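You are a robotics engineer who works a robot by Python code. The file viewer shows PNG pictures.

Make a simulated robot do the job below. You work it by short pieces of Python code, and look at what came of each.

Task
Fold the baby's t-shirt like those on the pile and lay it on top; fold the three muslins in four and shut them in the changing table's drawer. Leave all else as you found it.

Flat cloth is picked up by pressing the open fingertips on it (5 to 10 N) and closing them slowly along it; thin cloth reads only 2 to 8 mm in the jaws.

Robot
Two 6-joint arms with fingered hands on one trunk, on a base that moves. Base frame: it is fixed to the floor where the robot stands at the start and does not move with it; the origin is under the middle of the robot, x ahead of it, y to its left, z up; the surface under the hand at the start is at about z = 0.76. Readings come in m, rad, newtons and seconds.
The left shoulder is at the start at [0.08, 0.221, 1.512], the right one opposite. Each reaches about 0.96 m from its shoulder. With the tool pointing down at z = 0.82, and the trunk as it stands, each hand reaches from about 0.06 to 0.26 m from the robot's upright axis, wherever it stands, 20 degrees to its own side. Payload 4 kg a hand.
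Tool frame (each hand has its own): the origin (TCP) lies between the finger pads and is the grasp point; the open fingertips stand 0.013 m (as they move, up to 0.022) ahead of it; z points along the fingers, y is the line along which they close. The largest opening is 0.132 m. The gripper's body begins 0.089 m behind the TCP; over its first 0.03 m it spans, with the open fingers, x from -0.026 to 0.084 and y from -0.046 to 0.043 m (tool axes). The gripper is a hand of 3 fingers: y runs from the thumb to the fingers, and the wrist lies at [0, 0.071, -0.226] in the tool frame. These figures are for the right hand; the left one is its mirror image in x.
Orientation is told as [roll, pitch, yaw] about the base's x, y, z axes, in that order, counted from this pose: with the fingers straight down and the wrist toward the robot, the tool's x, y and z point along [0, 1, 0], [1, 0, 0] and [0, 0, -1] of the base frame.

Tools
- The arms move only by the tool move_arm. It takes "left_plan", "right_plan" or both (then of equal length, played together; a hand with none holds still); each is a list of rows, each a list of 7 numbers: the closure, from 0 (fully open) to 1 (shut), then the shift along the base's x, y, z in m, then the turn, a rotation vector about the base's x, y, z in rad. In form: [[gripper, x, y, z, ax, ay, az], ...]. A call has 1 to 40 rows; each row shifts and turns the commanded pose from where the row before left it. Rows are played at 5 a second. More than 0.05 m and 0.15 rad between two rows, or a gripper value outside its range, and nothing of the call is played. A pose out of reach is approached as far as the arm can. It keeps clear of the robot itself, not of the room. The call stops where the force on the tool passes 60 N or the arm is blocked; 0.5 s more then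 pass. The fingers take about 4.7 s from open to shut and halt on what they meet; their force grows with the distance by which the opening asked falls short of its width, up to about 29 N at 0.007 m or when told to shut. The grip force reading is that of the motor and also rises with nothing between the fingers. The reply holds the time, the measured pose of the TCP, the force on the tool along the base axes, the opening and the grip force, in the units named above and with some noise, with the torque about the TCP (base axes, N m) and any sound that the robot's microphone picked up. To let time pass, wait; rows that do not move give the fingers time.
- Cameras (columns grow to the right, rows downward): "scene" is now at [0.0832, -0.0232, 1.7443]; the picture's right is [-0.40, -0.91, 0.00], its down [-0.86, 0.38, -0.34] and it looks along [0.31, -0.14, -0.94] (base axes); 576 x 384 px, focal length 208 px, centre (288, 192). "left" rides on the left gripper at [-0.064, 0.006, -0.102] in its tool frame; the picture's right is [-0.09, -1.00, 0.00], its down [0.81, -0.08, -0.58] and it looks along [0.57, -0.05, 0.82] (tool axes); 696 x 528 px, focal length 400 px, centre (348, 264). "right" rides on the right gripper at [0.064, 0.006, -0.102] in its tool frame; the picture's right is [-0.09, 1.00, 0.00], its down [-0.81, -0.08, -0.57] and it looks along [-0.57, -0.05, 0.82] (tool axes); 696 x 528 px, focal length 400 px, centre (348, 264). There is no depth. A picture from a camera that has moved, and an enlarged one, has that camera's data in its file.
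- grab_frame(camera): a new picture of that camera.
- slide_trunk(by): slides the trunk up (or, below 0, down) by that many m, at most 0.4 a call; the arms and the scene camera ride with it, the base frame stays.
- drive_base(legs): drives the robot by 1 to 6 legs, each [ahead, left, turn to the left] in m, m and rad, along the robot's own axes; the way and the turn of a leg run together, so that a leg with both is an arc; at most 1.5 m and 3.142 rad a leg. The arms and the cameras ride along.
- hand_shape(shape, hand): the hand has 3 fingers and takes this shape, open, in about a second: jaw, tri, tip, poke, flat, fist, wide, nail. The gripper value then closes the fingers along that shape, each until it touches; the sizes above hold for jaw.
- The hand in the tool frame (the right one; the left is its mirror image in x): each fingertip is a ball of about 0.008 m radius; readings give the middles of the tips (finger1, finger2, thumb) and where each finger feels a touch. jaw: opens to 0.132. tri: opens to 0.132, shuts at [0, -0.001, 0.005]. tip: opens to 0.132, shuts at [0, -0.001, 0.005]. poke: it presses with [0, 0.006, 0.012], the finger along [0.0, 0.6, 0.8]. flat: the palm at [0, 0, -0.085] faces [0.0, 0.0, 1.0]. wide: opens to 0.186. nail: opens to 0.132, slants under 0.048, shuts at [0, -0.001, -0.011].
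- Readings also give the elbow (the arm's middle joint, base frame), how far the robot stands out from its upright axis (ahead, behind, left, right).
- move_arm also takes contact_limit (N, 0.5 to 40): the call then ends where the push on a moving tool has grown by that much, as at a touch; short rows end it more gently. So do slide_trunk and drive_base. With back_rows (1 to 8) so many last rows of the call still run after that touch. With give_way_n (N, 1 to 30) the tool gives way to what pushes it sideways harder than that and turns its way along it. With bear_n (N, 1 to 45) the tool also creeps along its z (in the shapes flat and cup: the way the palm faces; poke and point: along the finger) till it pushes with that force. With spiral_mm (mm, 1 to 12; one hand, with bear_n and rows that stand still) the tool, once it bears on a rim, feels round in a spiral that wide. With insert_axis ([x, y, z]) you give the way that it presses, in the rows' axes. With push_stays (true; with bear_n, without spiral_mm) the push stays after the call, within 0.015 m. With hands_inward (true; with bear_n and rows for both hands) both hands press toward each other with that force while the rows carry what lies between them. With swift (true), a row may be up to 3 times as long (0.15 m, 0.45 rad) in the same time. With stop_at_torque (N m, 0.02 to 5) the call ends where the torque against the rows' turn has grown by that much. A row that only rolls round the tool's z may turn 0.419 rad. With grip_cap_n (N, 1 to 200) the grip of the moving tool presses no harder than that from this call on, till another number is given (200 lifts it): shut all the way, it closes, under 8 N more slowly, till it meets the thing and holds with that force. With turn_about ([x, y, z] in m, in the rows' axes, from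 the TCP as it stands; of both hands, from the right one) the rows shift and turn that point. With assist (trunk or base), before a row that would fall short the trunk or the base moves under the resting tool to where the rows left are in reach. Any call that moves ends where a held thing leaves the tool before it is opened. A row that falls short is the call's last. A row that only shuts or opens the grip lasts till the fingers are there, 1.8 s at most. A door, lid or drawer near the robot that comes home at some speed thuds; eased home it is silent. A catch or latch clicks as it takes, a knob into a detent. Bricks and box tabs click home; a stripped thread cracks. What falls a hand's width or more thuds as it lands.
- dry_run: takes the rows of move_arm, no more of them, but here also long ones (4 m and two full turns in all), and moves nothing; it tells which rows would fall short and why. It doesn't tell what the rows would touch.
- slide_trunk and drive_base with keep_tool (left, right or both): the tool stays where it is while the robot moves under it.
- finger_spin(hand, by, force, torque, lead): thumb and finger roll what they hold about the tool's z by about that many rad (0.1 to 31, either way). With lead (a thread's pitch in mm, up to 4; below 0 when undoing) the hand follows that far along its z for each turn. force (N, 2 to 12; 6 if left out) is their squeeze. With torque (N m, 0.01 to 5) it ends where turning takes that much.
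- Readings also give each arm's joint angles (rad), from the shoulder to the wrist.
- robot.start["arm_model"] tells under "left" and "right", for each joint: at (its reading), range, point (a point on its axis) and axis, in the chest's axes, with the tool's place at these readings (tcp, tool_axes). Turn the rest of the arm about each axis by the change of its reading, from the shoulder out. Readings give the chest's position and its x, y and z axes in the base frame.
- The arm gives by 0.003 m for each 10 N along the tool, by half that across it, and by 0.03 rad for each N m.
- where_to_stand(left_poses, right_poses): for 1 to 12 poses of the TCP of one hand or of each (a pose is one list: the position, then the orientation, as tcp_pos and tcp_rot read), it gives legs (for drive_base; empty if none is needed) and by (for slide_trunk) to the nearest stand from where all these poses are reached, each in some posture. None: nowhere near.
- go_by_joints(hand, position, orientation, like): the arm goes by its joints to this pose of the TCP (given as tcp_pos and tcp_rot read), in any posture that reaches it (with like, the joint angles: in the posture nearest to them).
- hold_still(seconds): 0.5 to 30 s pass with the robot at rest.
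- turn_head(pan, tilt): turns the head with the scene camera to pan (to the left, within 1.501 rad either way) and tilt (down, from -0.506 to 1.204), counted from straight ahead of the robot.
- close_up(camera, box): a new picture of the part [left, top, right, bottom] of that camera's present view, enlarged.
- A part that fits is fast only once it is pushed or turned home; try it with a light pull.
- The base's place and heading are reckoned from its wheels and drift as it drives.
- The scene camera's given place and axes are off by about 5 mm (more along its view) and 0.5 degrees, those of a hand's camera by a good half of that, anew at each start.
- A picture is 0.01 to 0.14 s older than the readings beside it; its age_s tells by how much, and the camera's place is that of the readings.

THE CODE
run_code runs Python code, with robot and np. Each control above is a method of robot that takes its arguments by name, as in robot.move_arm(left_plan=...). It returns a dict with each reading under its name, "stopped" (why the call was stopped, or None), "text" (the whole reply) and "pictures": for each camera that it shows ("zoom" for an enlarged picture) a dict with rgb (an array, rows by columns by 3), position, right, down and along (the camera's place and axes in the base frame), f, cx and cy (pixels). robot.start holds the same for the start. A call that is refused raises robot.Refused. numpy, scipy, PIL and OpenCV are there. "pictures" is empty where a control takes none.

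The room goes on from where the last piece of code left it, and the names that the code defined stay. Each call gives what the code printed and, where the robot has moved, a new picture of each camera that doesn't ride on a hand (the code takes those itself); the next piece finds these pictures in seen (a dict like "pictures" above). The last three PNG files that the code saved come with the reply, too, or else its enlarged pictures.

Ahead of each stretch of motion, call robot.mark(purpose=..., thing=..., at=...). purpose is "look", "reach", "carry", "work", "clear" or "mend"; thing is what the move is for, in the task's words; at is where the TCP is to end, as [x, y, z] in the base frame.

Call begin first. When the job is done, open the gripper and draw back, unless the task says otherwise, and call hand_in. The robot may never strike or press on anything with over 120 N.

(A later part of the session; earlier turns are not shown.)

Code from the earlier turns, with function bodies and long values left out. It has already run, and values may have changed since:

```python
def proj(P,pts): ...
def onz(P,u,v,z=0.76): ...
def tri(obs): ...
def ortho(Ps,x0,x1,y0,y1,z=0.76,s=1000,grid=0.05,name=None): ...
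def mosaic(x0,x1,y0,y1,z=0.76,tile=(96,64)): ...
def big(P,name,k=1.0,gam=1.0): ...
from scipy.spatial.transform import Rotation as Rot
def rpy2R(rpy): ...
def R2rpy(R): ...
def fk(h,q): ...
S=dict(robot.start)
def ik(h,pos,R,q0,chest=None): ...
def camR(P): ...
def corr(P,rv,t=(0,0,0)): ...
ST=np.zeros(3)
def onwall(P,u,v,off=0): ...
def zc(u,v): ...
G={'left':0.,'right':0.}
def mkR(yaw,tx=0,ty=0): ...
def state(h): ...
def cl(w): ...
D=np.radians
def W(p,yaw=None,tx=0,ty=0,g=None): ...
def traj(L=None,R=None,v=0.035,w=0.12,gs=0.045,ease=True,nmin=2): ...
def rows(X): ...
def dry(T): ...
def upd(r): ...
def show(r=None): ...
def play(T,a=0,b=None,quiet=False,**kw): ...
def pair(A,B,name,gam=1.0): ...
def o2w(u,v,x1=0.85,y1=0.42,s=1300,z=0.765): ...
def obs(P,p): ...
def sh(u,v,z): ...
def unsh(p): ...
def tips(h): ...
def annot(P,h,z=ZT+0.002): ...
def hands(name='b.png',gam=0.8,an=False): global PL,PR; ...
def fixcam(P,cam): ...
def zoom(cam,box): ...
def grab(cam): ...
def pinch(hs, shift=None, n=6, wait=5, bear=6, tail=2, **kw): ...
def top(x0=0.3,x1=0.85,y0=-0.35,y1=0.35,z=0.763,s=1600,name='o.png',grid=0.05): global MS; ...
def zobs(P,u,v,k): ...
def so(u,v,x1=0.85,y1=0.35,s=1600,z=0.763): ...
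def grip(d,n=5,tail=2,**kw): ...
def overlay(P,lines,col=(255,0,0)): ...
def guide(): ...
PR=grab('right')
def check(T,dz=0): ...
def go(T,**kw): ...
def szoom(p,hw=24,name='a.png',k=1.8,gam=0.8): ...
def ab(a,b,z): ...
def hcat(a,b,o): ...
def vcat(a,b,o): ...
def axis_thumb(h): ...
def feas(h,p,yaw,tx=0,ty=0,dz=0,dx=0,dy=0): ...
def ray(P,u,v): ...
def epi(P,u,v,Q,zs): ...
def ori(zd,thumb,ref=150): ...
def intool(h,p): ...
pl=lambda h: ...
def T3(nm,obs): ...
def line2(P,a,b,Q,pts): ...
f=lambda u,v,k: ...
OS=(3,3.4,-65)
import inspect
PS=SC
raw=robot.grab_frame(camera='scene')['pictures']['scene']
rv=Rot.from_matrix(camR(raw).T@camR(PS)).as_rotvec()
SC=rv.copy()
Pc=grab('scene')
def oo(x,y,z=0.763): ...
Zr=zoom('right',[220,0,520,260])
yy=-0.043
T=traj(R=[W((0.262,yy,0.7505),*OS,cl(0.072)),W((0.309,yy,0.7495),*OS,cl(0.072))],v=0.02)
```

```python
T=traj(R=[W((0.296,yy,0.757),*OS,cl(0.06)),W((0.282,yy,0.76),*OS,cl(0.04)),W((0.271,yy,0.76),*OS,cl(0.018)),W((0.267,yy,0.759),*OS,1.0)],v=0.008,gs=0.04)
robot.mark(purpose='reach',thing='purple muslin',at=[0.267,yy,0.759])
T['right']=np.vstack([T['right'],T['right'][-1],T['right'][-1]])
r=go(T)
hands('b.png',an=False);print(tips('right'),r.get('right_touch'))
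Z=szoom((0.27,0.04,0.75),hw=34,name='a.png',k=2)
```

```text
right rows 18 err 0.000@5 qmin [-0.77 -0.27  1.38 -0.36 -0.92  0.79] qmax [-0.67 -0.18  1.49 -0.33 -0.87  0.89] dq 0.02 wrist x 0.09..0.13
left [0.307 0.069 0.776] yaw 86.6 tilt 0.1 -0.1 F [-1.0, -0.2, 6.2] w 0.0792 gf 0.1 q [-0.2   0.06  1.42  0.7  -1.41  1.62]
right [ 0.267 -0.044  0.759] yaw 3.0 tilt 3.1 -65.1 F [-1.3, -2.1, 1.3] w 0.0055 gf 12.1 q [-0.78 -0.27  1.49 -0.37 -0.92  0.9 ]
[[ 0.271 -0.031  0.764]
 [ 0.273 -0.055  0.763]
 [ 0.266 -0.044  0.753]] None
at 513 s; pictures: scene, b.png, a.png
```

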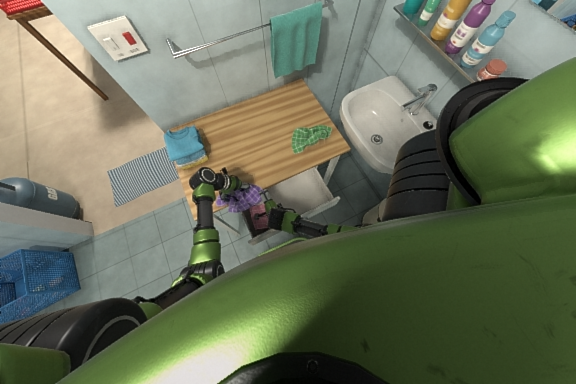

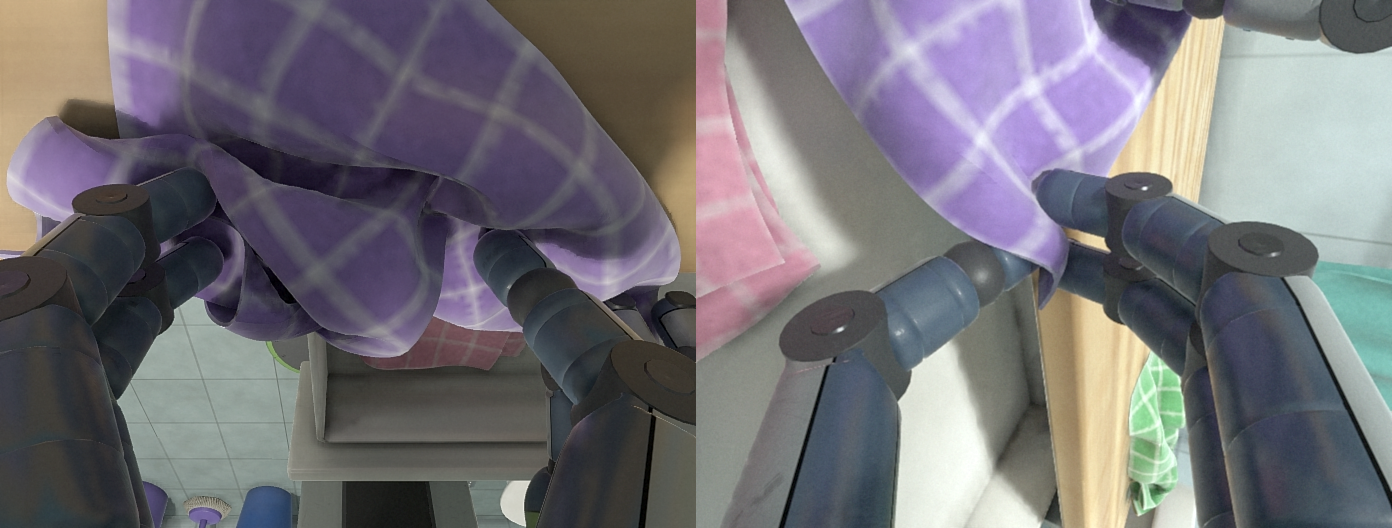

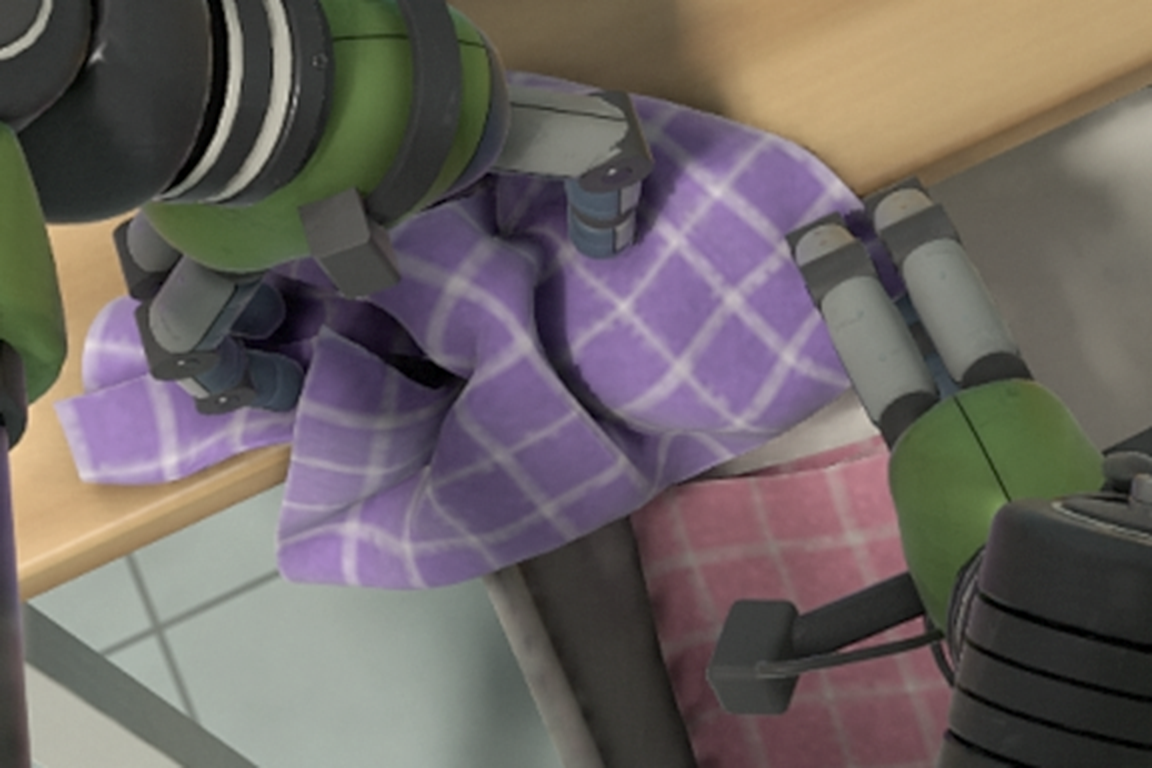

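```python
T=traj(L=[W((0.307,0.072,0.815),86,0,0),W((0.25,0.15,0.845),45,0,-28,cl(0.07)),W((0.165,0.165,0.785),-8,-9,-64,cl(0.06))],v=0.035,w=0.14)
check(T);dry(T)
robot.mark(purpose='reach',thing='purple muslin',at=[0.165,0.165,0.785])
r=go(T)
hands('b.png',an=False);print(tips('left'))
Z=szoom((0.27,0.07,0.75),hw=34,name='a.png',k=2)
```

```text
left rows 21 err 0.000@2 qmin [-0.38 -0.69  1.41 -0.16 -1.7   0.2 ] qmax [-0.07  0.07  2.03  0.7  -0.71  1.68] dq 0.16 wrist x -0.01..0.31
every row is in reach
left fingertips at the last pose, as now bent (base frame): [[0.188, 0.149, 0.824], [0.191, 0.173, 0.824], [0.148, 0.168, 0.738]]
left rows 21 err 0.000@2 qmin [-0.38 -0.69  1.41 -0.16 -1.7   0.2 ] qmax [-0.07  0.07  2.03  0.7  -0.71  1.68] dq 0.16 wrist x -0.01..0.31
left [0.165 0.165 0.784] yaw -7.9 tilt -8.7 -63.6 F [-0.1, -1.0, 1.5] w 0.0609 gf 0.1 q [-0.39 -0.69  1.81 -0.16 -0.72  0.35]
right [ 0.267 -0.044  0.759] yaw 2.9 tilt 3.0 -65.1 F [-1.3, -2.3, 1.3] w 0.0038 gf 12.4 q [-0.78 -0.27  1.49 -0.37 -0.92  0.9 ]
[[0.185 0.15  0.817]
 [0.187 0.173 0.818]
 [0.152 0.167 0.747]]
at 518 s; pictures: scene, b.png, a.png
```

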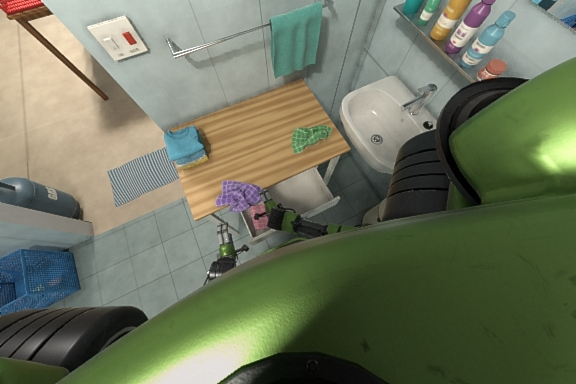

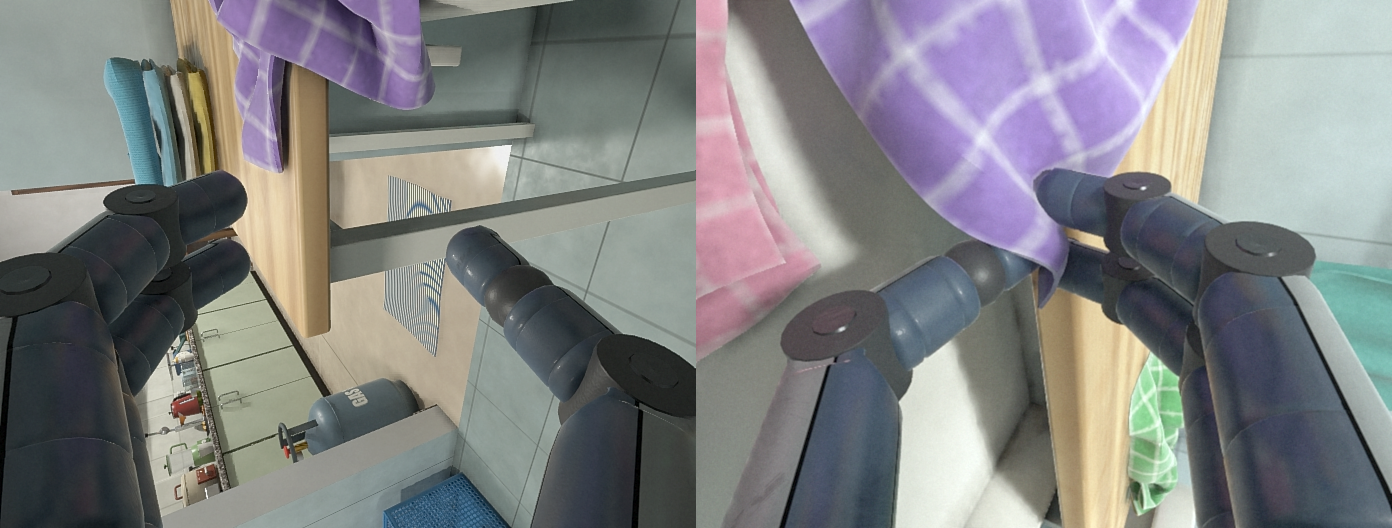

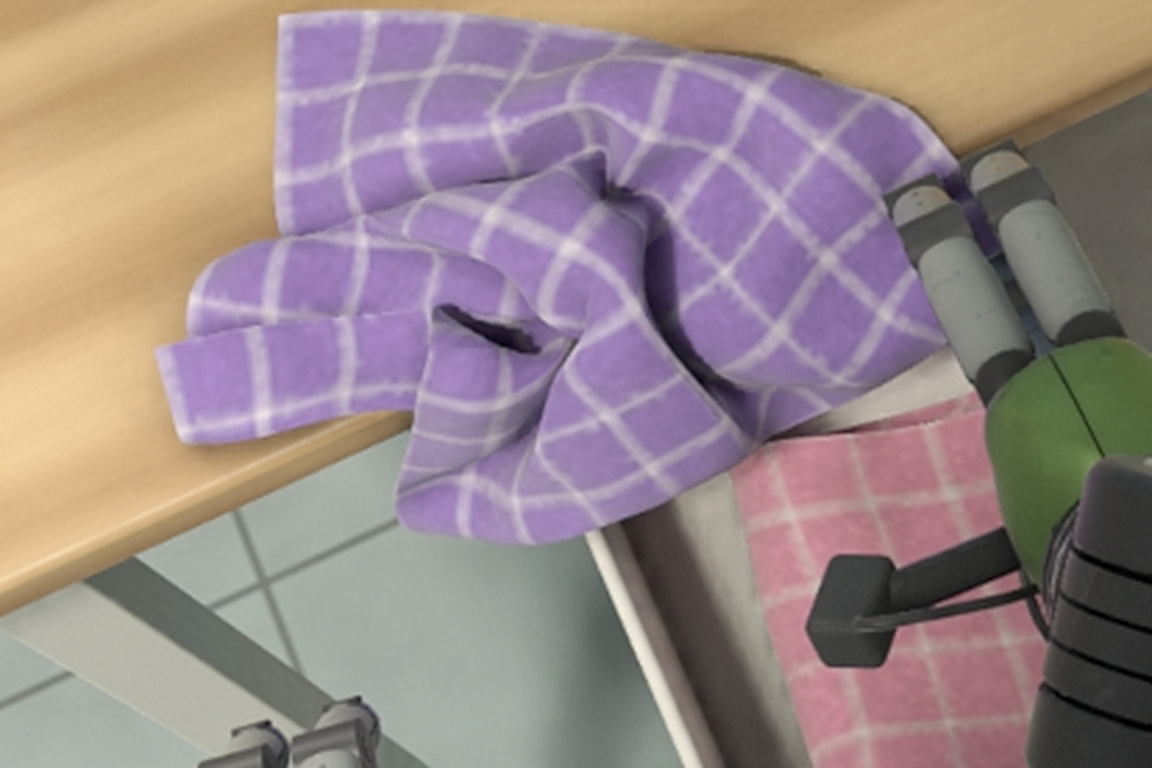

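```python
Zl=zoom('left',[260,0,480,150]);big(Zl,'c.png',1.5,0.8)
Z=szoom((0.25,0.11,0.73),hw=14,name='a.png',k=2.5)
print(Z['rgb'].shape,Zl['rgb'].shape)
```

```text
(384, 576, 3) (528, 696, 3)
at 518 s; pictures: c.png, a.png
```

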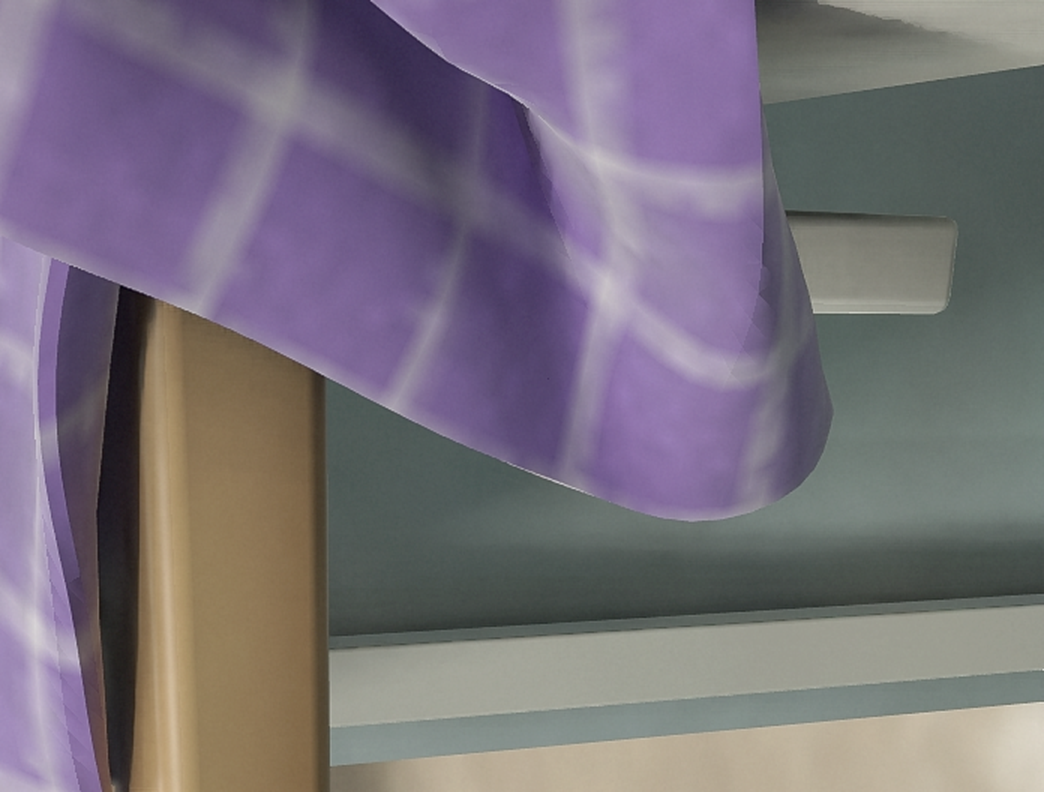

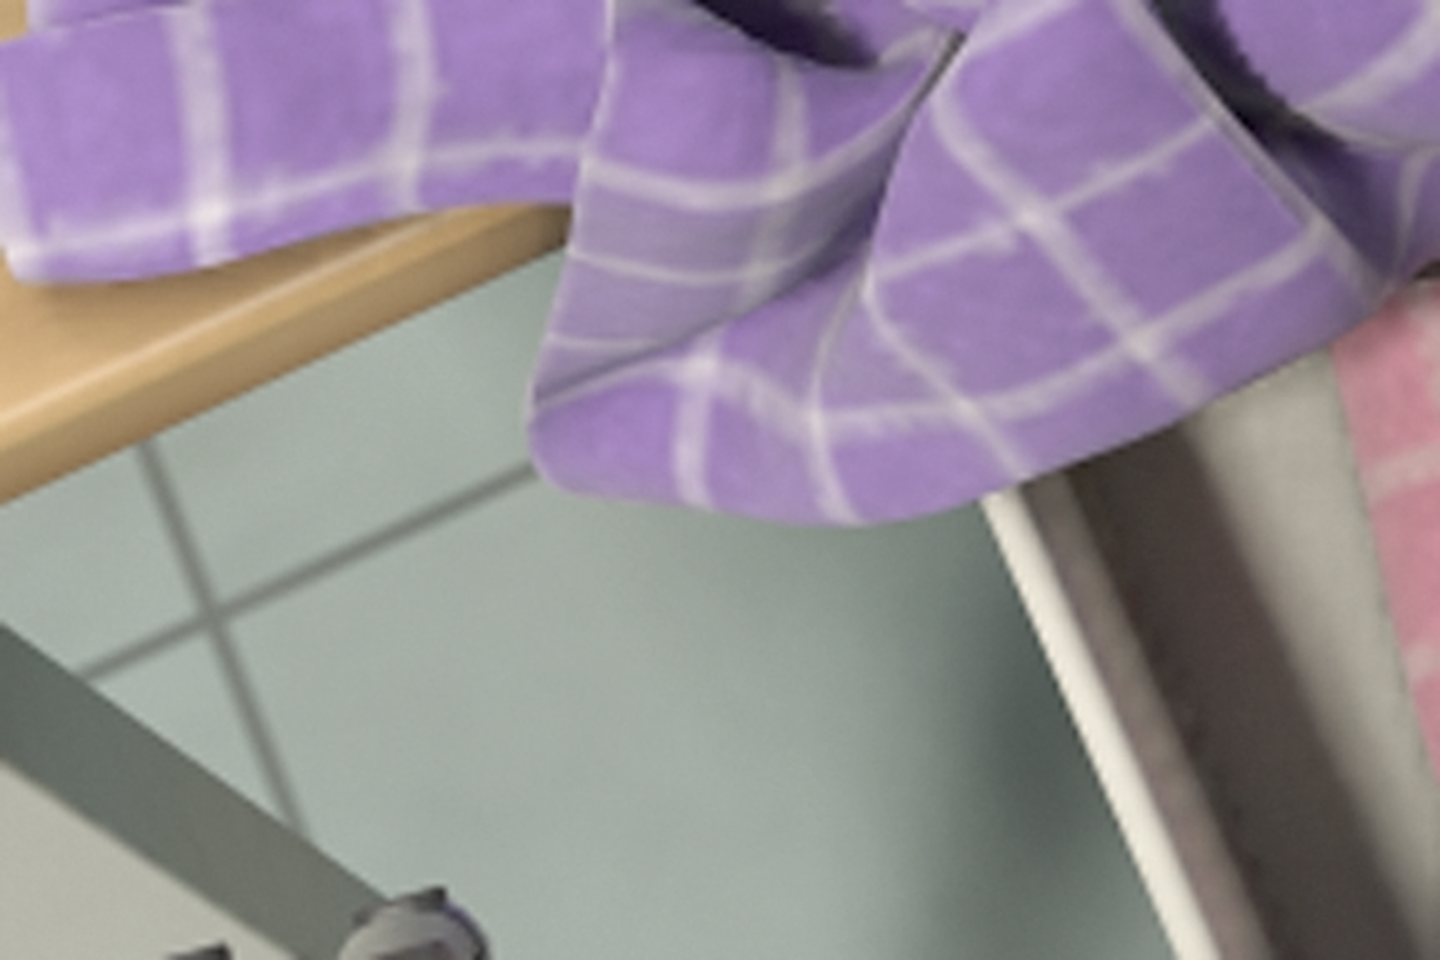

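```python
for nm,a,b in (('P1',(610,290),(700,365)),('e2',(570,478),(535,400)),('e3',(395,405),(550,340)),('e4',(200,315),(570,255)),('P2',(600,160),(820,420)),('P3',(290,100),(750,275))):
    T3(nm,[zobs(Zl,*a,1.5),zobs(Z,*b,2.5)])
for x in (0.24,0.25,0.26,0.27):
    for uv in ((750,510),(830,410),(700,520)):
        d=ray(Zl,uv[0]/1.5,uv[1]/1.5);t=(x-Zl['position'][0])/d[0];print(x,uv,(Zl['position']+t*d).round(3))
print(Zl['position'])
```

```text
P1 [0.274 0.114 0.71 ] [0.001 0.001]
e2 [0.277 0.133 0.712] [0.002 0.002]
e3 [0.274 0.125 0.736] [0.002 0.002]
e4 [0.274 0.117 0.758] [0.002 0.002]
P2 [0.257 0.102 0.722] [0.002 0.002]
P3 [0.266 0.099 0.752] [0.001 0.001]
0.24 (750, 510) [0.24  0.134 0.713]
0.24 (830, 410) [0.24  0.125 0.704]
0.24 (700, 520) [0.24  0.135 0.719]
0.25 (750, 510) [0.25  0.136 0.705]
0.25 (830, 410) [0.25  0.126 0.696]
0.25 (700, 520) [0.25  0.136 0.712]
0.26 (750, 510) [0.26  0.137 0.698]
0.26 (830, 410) [0.26  0.127 0.689]
0.26 (700, 520) [0.26  0.138 0.705]
0.27 (750, 510) [0.27  0.138 0.691]
0.27 (830, 410) [0.27  0.127 0.681]
0.27 (700, 520) [0.27  0.139 0.698]
[0.071 0.111 0.835]
at 518 s; pictures: none, as the robot has not moved
```

```python
for nm,a,b in (('e1',(745,510),(560,490)),('Q1',(765,370),(692,505)),('Q2',(760,185),(850,522)),('e1b',(700,520),(545,470))):
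    T3(nm,[zobs(Zl,*a,1.5),zobs(Z,*b,2.5)])
Zl2=zoom('left',[380,0,460,120]);big(Zl2,'c.png',1.3,0.6)
print(S['right_elbow'],S['left_elbow'])
```

```text
e1 [0.273 0.137 0.689] [0.001 0.001]
Q1 [0.262 0.122 0.696] [0.001 0.001]
Q2 [0.249 0.104 0.709] [0.002 0.002]
e1b [0.274 0.138 0.695] [0.002 0.002]
[-0.128, -0.267, 1.07] [-0.276, 0.299, 1.129]
at 518 s; pictures: c.png
```

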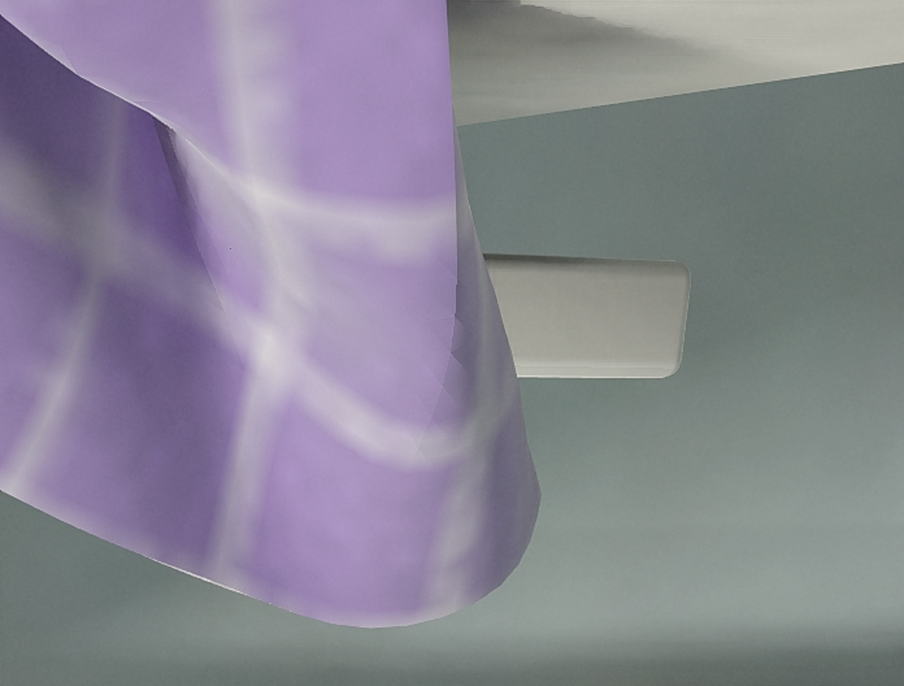

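```python
oL=ori((1,-0.3,-0.35),(0,-1,0),ref=60);print(oL)
T=traj(L=[W((0.165,0.16,0.80),5,-12,-66),W((0.175,0.135,0.84),45,-18,-68),W((0.19,0.10,0.875),*oL,cl(0.06))],
       R=[W((0.275,-0.05,0.83),*OS),W((0.31,-0.07,0.96),*OS),W((0.335,-0.08,1.075),*OS)],v=0.025,w=0.11)
check(T);dry(T)
robot.mark(purpose='carry',thing='purple muslin',at=[0.335,-0.08,1.075])
r=go(T)
hands('b.png',an=False)
Z=szoom((0.34,-0.05,0.92),hw=42,name='a.png',k=2)
```

```text
(78.74778743719483, -20.535842240647526, -68.45280746882509)
left rows 17 err 0.000@12 qmin [-0.39 -0.72  1.79 -0.16 -1.17 -0.47] qmax [ 0.32 -0.67  1.85  1.6  -0.65  0.35] dq 0.18 wrist x -0.01..0.00
right rows 17 err 0.000@13 qmin [-0.77 -0.35  1.49 -0.36 -1.79  0.37] qmax [-0.5  -0.16  2.35 -0.19 -0.92  0.9 ] dq 0.09 wrist x 0.09..0.16
left hand would fall short: row 8, 9, 10, 11, 12, 13, 14, 15, 16 (row 8: the arm would meet the robot's body; short by 0.008 m and 0.122 rad; another posture of the arm reaches the last pose; with assist the robot looks for a place from which the rows are in reach)
left fingertips at the last pose, as now bent (base frame): [[0.209, 0.136, 0.881], [0.201, 0.136, 0.858], [0.184, 0.061, 0.877]]
right fingertips at the last pose, as now bent (base frame): [[0.341, -0.067, 1.079], [0.342, -0.091, 1.079], [0.334, -0.08, 1.069]]
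left rows 17 err 0.000@12 qmin [-0.39 -0.72  1.79 -0.16 -1.17 -0.47] qmax [ 0.32 -0.67  1.85  1.6  -0.65  0.35] dq 0.18 wrist x -0.01..0.00
right rows 17 err 0.000@13 qmin [-0.77 -0.35  1.49 -0.36 -1.79  0.37] qmax [-0.5  -0.16  2.35 -0.19 -0.92  0.9 ] dq 0.09 wrist x 0.09..0.16
left [0.168 0.15  0.818] yaw 22.7 tilt -14.9 -67.5 F [-0.7, -0.7, 1.7] w 0.0609 gf 0.1 q [ 0.17 -0.72  1.84  0.79 -0.87 -0.45]
right [ 0.296 -0.063  0.911] yaw 3.0 tilt 4.0 -64.7 F [-2.1, -2.8, 0.7] w 0.0038 gf 11.8 q [-0.63 -0.35  2.01 -0.23 -1.3   0.59]
NOTE ["left hand out of reach, approached as far as the arm can: row 8 (row 8: the arm would meet the robot's body; short by 0.008 m and 0.122 rad)"]
at 520 s; pictures: scene, b.png, a.png
```

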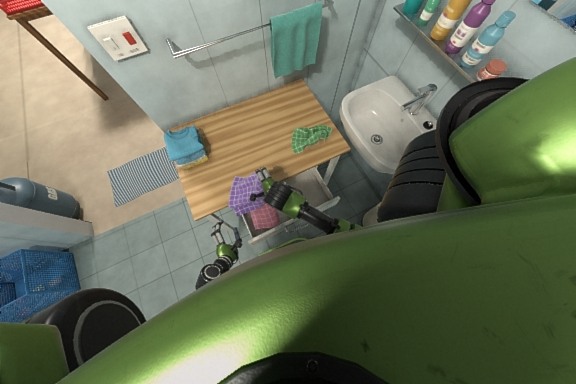

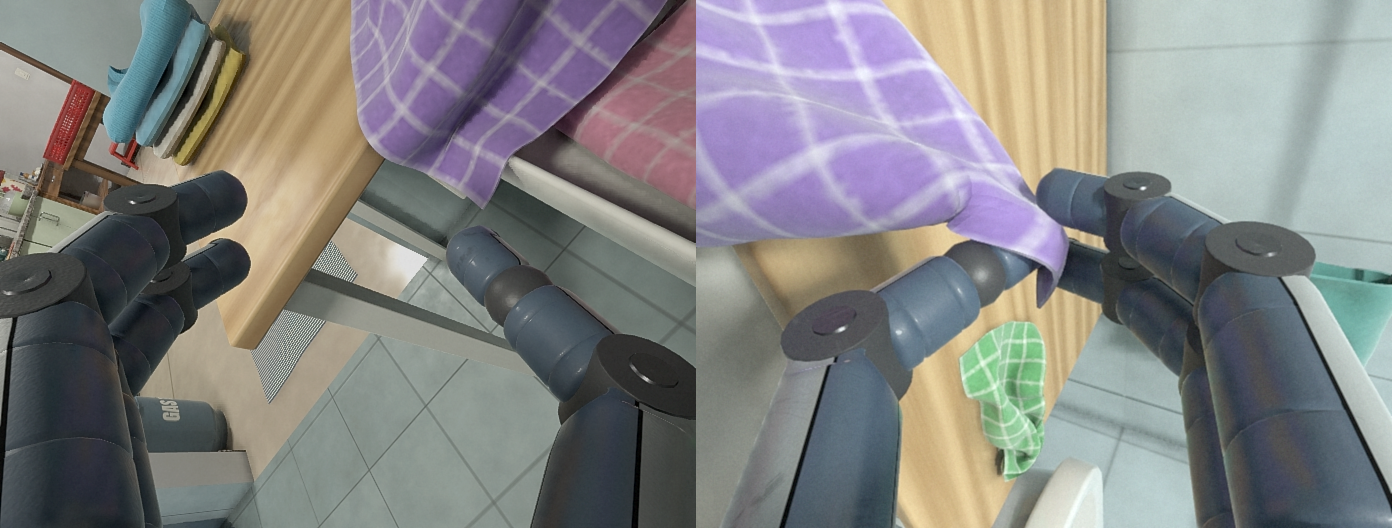

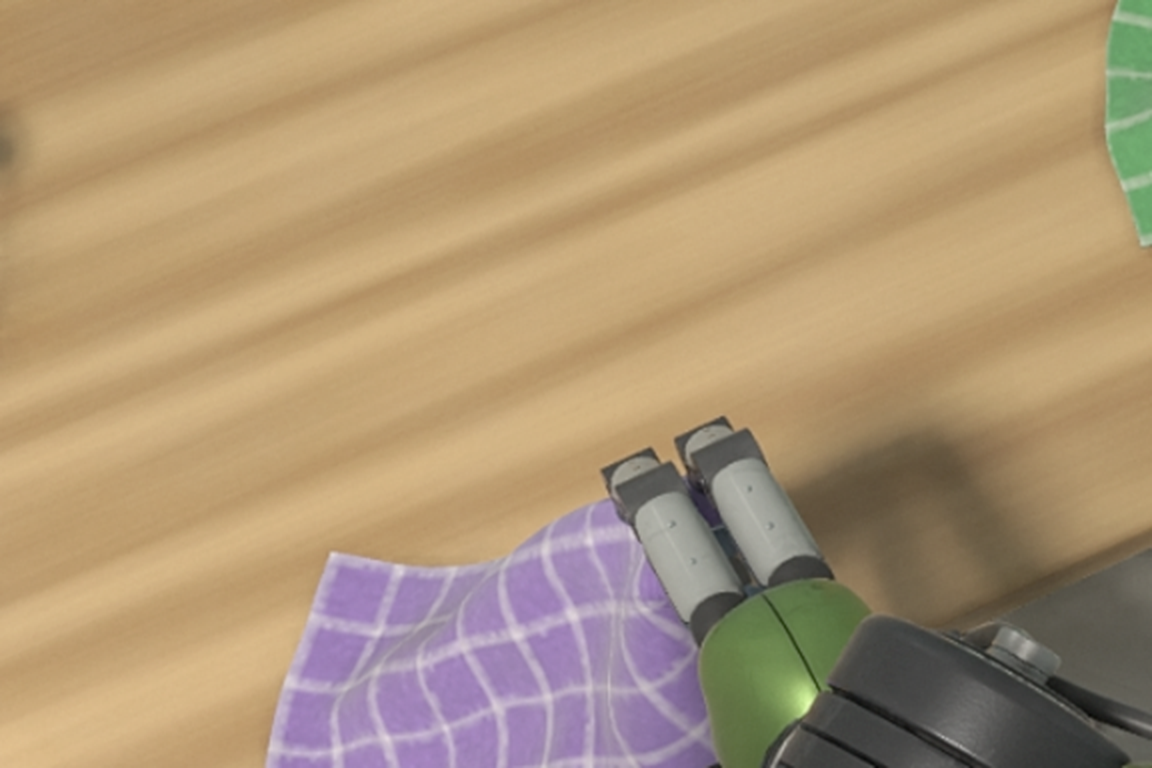

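```python
_go=go
def go(T,**kw):
    RW={h+'_plan':rows(X)[:40] for h,X in T.items()}
    t=robot.dry_run(**RW)['text']
    if 'fall short' in t:
        print(t);raise RuntimeError('dry run falls short')
    return _go(T,**kw)
G['left']=cl(0.06)
Z=szoom((0.28,0.04,0.78),hw=30,name='a.png',k=2)
Zl=zoom('left',[330,0,696,260]);big(Zl,'c.png',1.5,0.8)
```

```text
at 520 s; pictures: a.png, c.png
```

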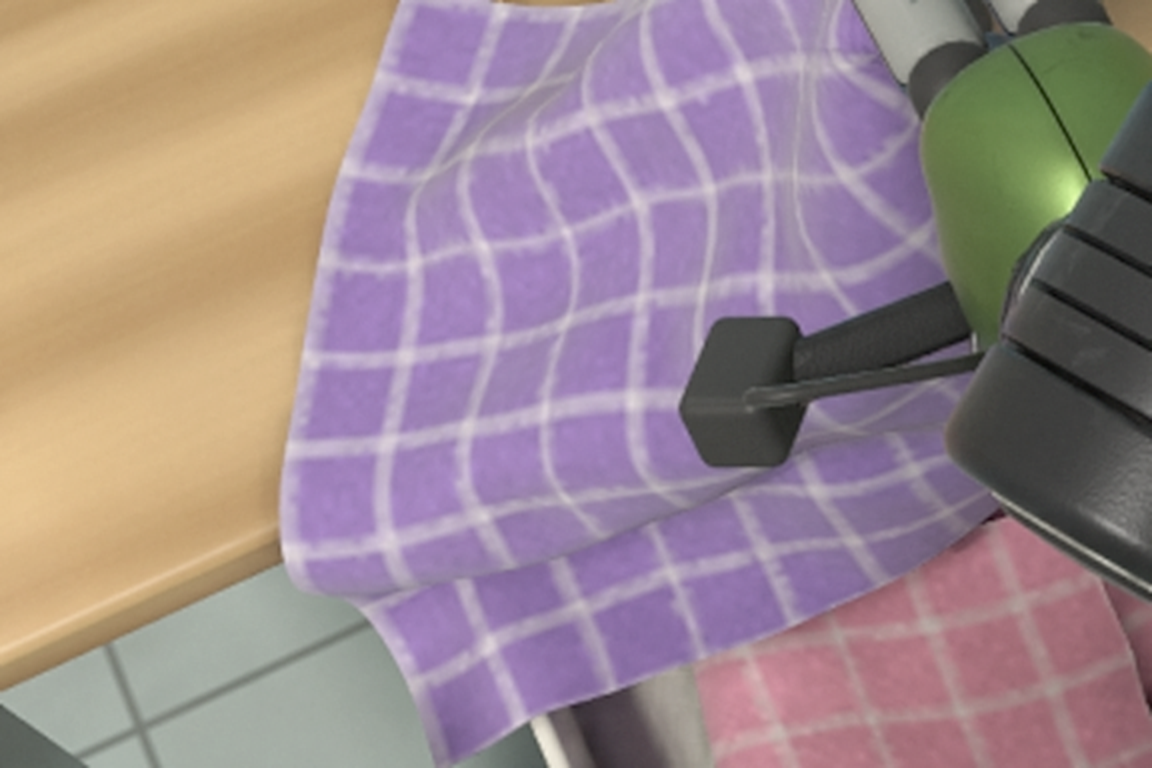

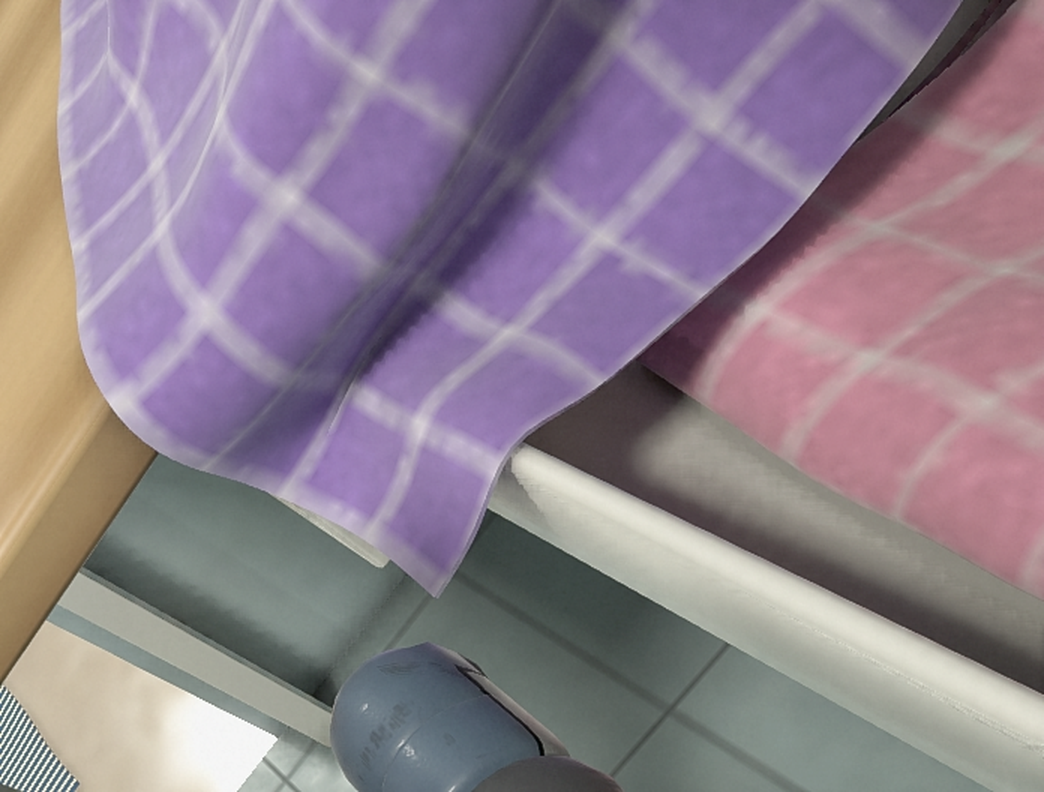

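```python
T=traj(R=[W((0.315,-0.068,1.0),*OS),W((0.385,-0.07,1.085),*OS)],v=0.025,w=0.11)
robot.mark(purpose='carry',thing='purple muslin',at=[0.385,-0.07,1.085])
r=go(T)
hands('b.png',an=False)
Z=szoom((0.37,-0.04,0.93),hw=42,name='a.png',k=2)
```

```text
right rows 11 err 0.000@4 qmin [-0.62 -0.34  2.01 -0.23 -1.81  0.32] qmax [-0.45 -0.01  2.26 -0.17 -1.3   0.59] dq 0.06 wrist x 0.12..0.21
left [0.168 0.15  0.818] yaw 22.8 tilt -14.8 -67.5 F [-0.8, -0.5, 2.1] w 0.0609 gf 0.0 q [ 0.17 -0.72  1.84  0.79 -0.87 -0.45]
right [ 0.385 -0.07   1.085] yaw 3.2 tilt 3.2 -65.3 F [-2.3, -3.1, 0.8] w 0.0038 gf 12.3 q [-0.46 -0.02  2.24 -0.18 -1.81  0.33]
at 525 s; pictures: scene, b.png, a.png
```

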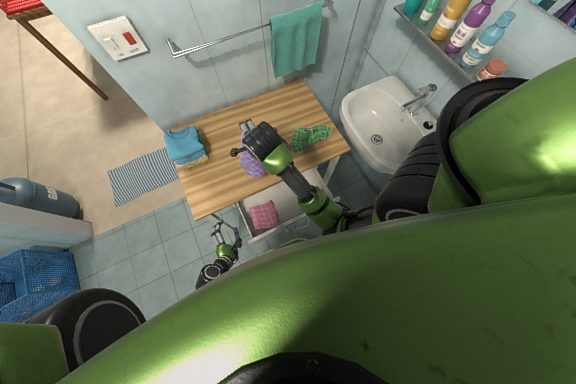

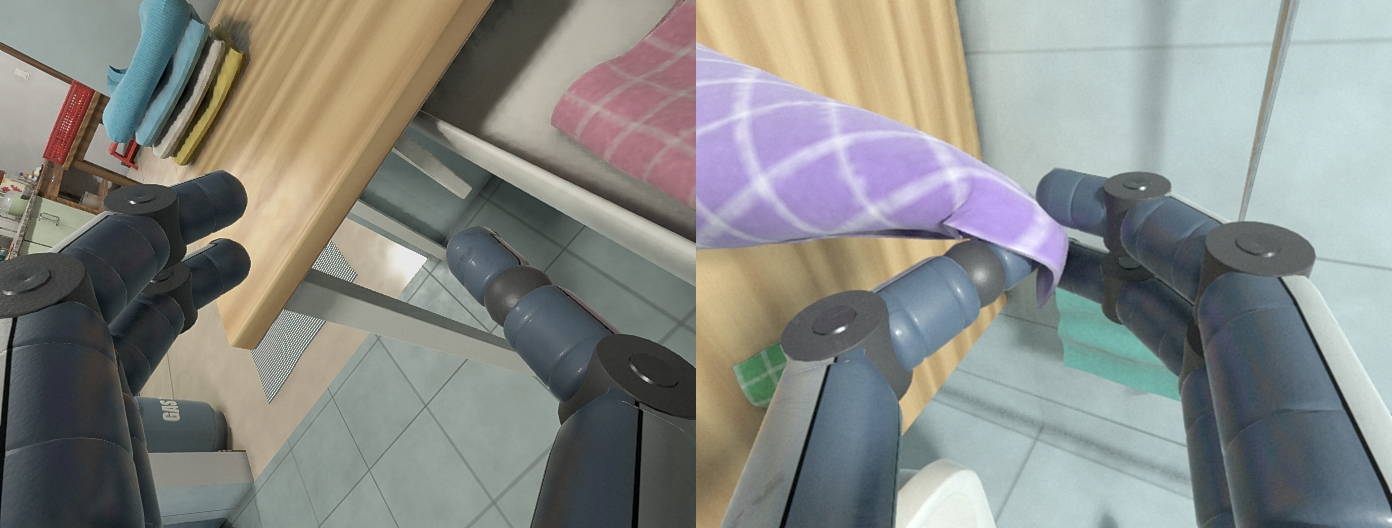

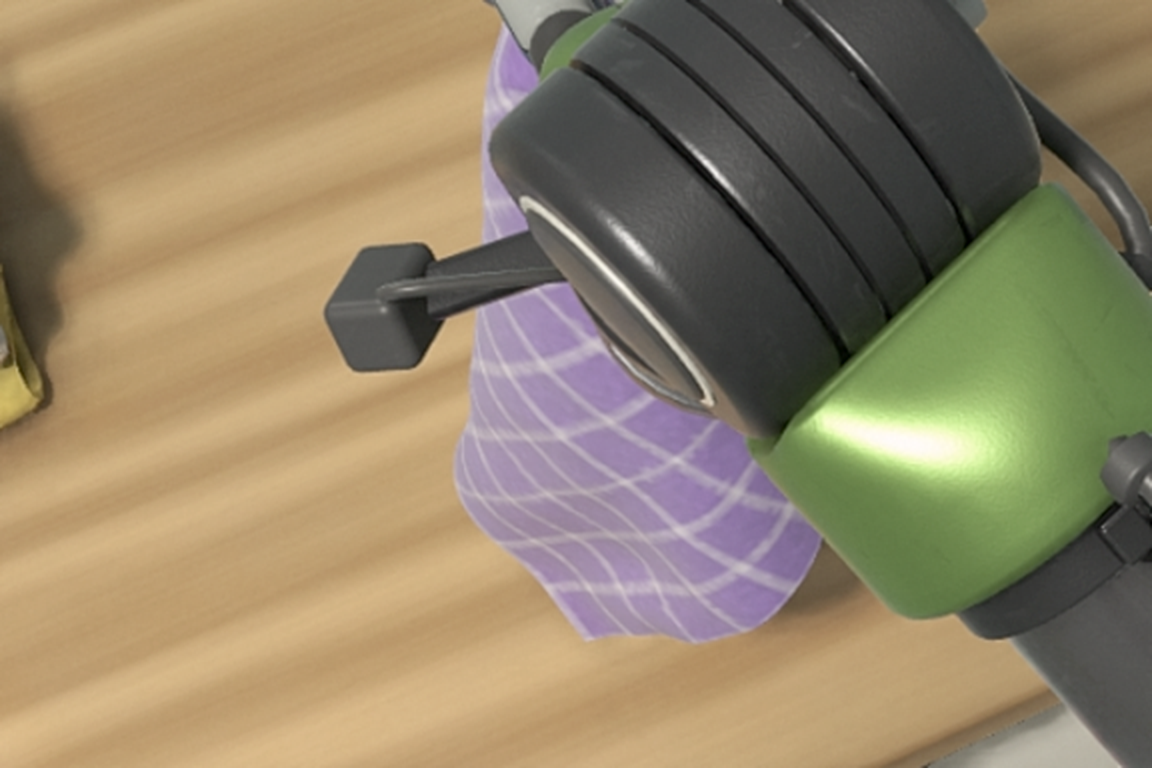

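```python
oL=ori((1,-0.55,-0.2),(-0.48,-0.877,0),ref=60);print(oL)
T=traj(L=[W((0.205,0.09,0.85),35,-26,-66),W((0.245,0.025,0.885),*oL,cl(0.06))],v=0.025,w=0.11)
check(T);dry(T)
robot.mark(purpose='reach',thing='purple muslin',at=[0.245,0.025,0.885])
r=go(T)
hands('b.png',an=False)
```

```text
(61.20957563094046, -38.58252873937238, -70.15005225340433)
left rows 10 err 0.000@10 qmin [-0.15 -0.72  1.64  0.78 -1.04 -0.44] qmax [ 0.15 -0.46  1.85  1.64 -0.86 -0.23] dq 0.13 wrist x -0.01..0.08
every row is in reach
left fingertips at the last pose, as now bent (base frame): [[0.27, 0.056, 0.896], [0.266, 0.058, 0.872], [0.229, -0.011, 0.884]]
left rows 10 err 0.000@10 qmin [-0.15 -0.72  1.64  0.78 -1.04 -0.44] qmax [ 0.15 -0.46  1.85  1.64 -0.86 -0.23] dq 0.13 wrist x -0.01..0.08
left [0.245 0.025 0.885] yaw 61.3 tilt -38.6 -70.2 F [-1.5, 0.4, 3.6] w 0.0609 gf 0.1 q [-0.15 -0.47  1.64  1.65 -1.05 -0.27]
right [ 0.386 -0.07   1.085] yaw 3.2 tilt 3.2 -65.3 F [-2.3, -3.1, 0.8] w 0.0038 gf 12.1 q [-0.46 -0.02  2.24 -0.18 -1.81  0.33]
at 530 s; pictures: scene, b.png
```

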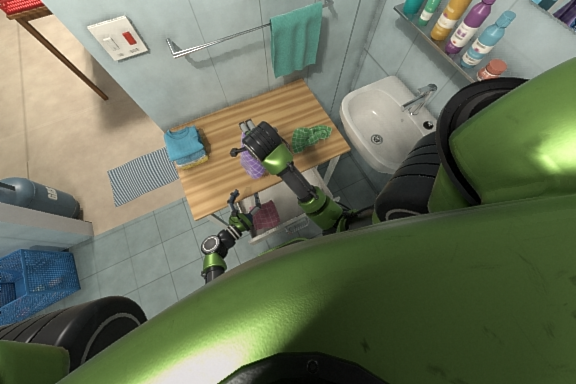

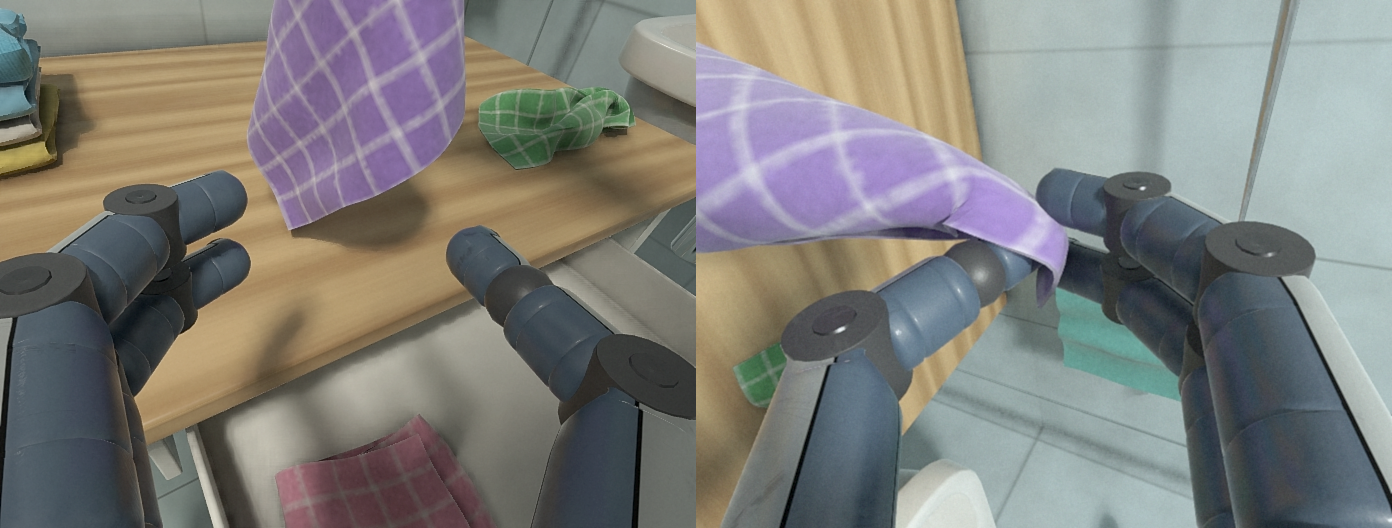

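```python
def az(R):
    d=(R[:,0]+R[:,2])/2**.5;a=np.cross(d,[0,0,-1.]);s=np.linalg.norm(a);n=Rot.from_rotvec(a/s*np.arctan2(s,-d[2])).apply(R[:,1]);return np.degrees(np.arctan2(n[1],n[0]))
def head(hd,tilt,roll=0):
    # hand pointing to heading hd, tilted from the vertical by tilt, rolled by roll
    return hd+roll,tilt*np.sin(D(hd)),-tilt*np.cos(D(hd))
print(az(mkR(*state('right')[3:6])))
for p in ((0.385,-0.07,1.085),(0.385,-0.13,1.085)):
  for hd,tilt,roll in ((3,65,-60),(3,65,-90),(-20,65,-60),(-30,60,-50),(-40,65,-40),(-40,55,-40),(-50,65,-30),(-30,50,-60),(-15,50,-80),(-60,65,-30)):
    o=head(hd,tilt,roll);print(p,(hd,tilt,roll),'az %.0f'%az(mkR(*np.radians(o))),feas('right',p,*o))
```

```text
32.93092370654515
(0.385, -0.07, 1.085) (3, 65, -60) az -38 (np.float64(5.847043217647438e-09), array([-0.28, -0.15,  2.27,  0.45, -1.32,  0.99]))
(0.385, -0.07, 1.085) (3, 65, -90) az -87 (np.float64(1.7126522236844627e-11), array([-0.26, -0.23,  2.24, -2.49,  0.94, -1.9 ]))
(0.385, -0.07, 1.085) (-20, 65, -60) az -61 (np.float64(3.745502425515691e-09), array([-0.54, -0.1 ,  2.22, -0.08, -1.22,  1.56]))
(0.385, -0.07, 1.085) (-30, 60, -50) az -59 (np.float64(1.3449650354621908e-08), array([-0.58,  0.03,  2.16, -0.19, -1.48,  1.64]))
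(0.385, -0.07, 1.085) (-40, 65, -40) az -53 (np.float64(3.994481458963494e-12), array([-0.66,  0.1 ,  2.06, -0.4 , -1.57,  1.68]))
(0.385, -0.07, 1.085) (-40, 55, -40) az -58 (np.float64(8.022165992276346e-08), array([-0.59,  0.15,  2.08, -0.22, -1.7 ,  1.69]))
(0.385, -0.07, 1.085) (-50, 65, -30) az -51 (np.float64(1.0985081066201566e-11), array([-0.69,  0.2 ,  1.94, -0.48, -1.74,  1.71]))
(0.385, -0.07, 1.085) (-30, 50, -60) az -77 (np.float64(3.737553584355562e-08), array([-0.52,  0.07,  2.18, -0.04, -1.52,  1.8 ]))
(0.385, -0.07, 1.085) (-15, 50, -80) az -90 (np.float64(4.1016317995126445e-13), array([-0.41, -0.05,  2.26,  0.18, -1.27,  1.78]))
(0.385, -0.07, 1.085) (-60, 65, -30) az -61 (np.float64(2.234454346998777e-10), array([-0.69,  0.28,  1.83, -0.54, -1.79,  1.86]))
(0.385, -0.13, 1.085) (3, 65, -60) az -38 (np.float64(2.1737609361550186e-09), array([-0.08, -0.18,  2.3 ,  0.59, -1.41,  0.83]))
(0.385, -0.13, 1.085) (3, 65, -90) az -87 (np.float64(2.16644785984276e-13), array([-0.04, -0.25,  2.26, -2.3 ,  1.07, -2.07]))
(0.385, -0.13, 1.085) (-20, 65, -60) az -61 (np.float64(3.6816736523267512e-09), array([-0.35, -0.16,  2.29,  0.07, -1.22,  1.4 ]))
(0.385, -0.13, 1.085) (-30, 60, -50) az -59 (np.float64(9.763734195564206e-09), array([-0.42, -0.04,  2.25, -0.08, -1.47,  1.51]))
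(0.385, -0.13, 1.085) (-40, 65, -40) az -53 (np.float64(1.9921536775050202e-12), array([-0.53,  0.01,  2.16, -0.32, -1.55,  1.57]))
(0.385, -0.13, 1.085) (-40, 55, -40) az -58 (np.float64(1.0331604563738982e-07), array([-0.45,  0.08,  2.17, -0.15, -1.7 ,  1.57]))
(0.385, -0.13, 1.085) (-50, 65, -30) az -51 (np.float64(5.5162600635238846e-11), array([-0.56,  0.12,  2.05, -0.43, -1.72,  1.6 ]))
(0.385, -0.13, 1.085) (-30, 50, -60) az -77 (np.float64(4.6379762726478844e-14), array([-0.36,  0.01,  2.26,  0.06, -1.53,  1.68]))
(0.385, -0.13, 1.085) (-15, 50, -80) az -90 (np.float64(6.811513842640436e-10), array([-0.23, -0.09,  2.31, -2.81,  1.31, -1.51]))
(0.385, -0.13, 1.085) (-60, 65, -30) az -61 (np.float64(1.7143912698719785e-09), array([-0.58,  0.19,  1.95, -0.51, -1.78,  1.76]))
at 530 s; pictures: none, as the robot has not moved
```

```python
o=head(-35,52,-50);print(o,az(mkR(*np.radians(o))))
T=traj(R=[W((0.385,-0.085,1.085),*o)],v=0.025,w=0.11)
robot.mark(purpose='work',thing='purple muslin',at=[0.385,-0.085,1.085])
r=go(T)
hands('b.png',an=False)
Z=szoom((0.37,-0.06,0.88),hw=36,name='a.png',k=2)
```

```text
(-85, np.float64(-29.825974690254395), np.float64(-42.595906303027576)) -67.53116968510973
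right rows 18 err 0.000@16 qmin [-0.52 -0.02  2.16 -0.18 -1.87  0.32] qmax [-0.44  0.09  2.24  0.04 -1.62  1.72] dq 0.09 wrist x 0.21..0.23
left [0.245 0.025 0.885] yaw 61.3 tilt -38.6 -70.2 F [-1.3, 0.4, 3.6] w 0.0609 gf 0.1 q [-0.15 -0.47  1.64  1.65 -1.04 -0.27]
right [ 0.386 -0.085  1.086] yaw -85.0 tilt -29.8 -42.7 F [1.9, -3.0, 1.6] w 0.0035 gf 12.3 q [-0.52  0.09  2.17 -0.11 -1.62  1.72]
at 535 s; pictures: scene, b.png, a.png
```

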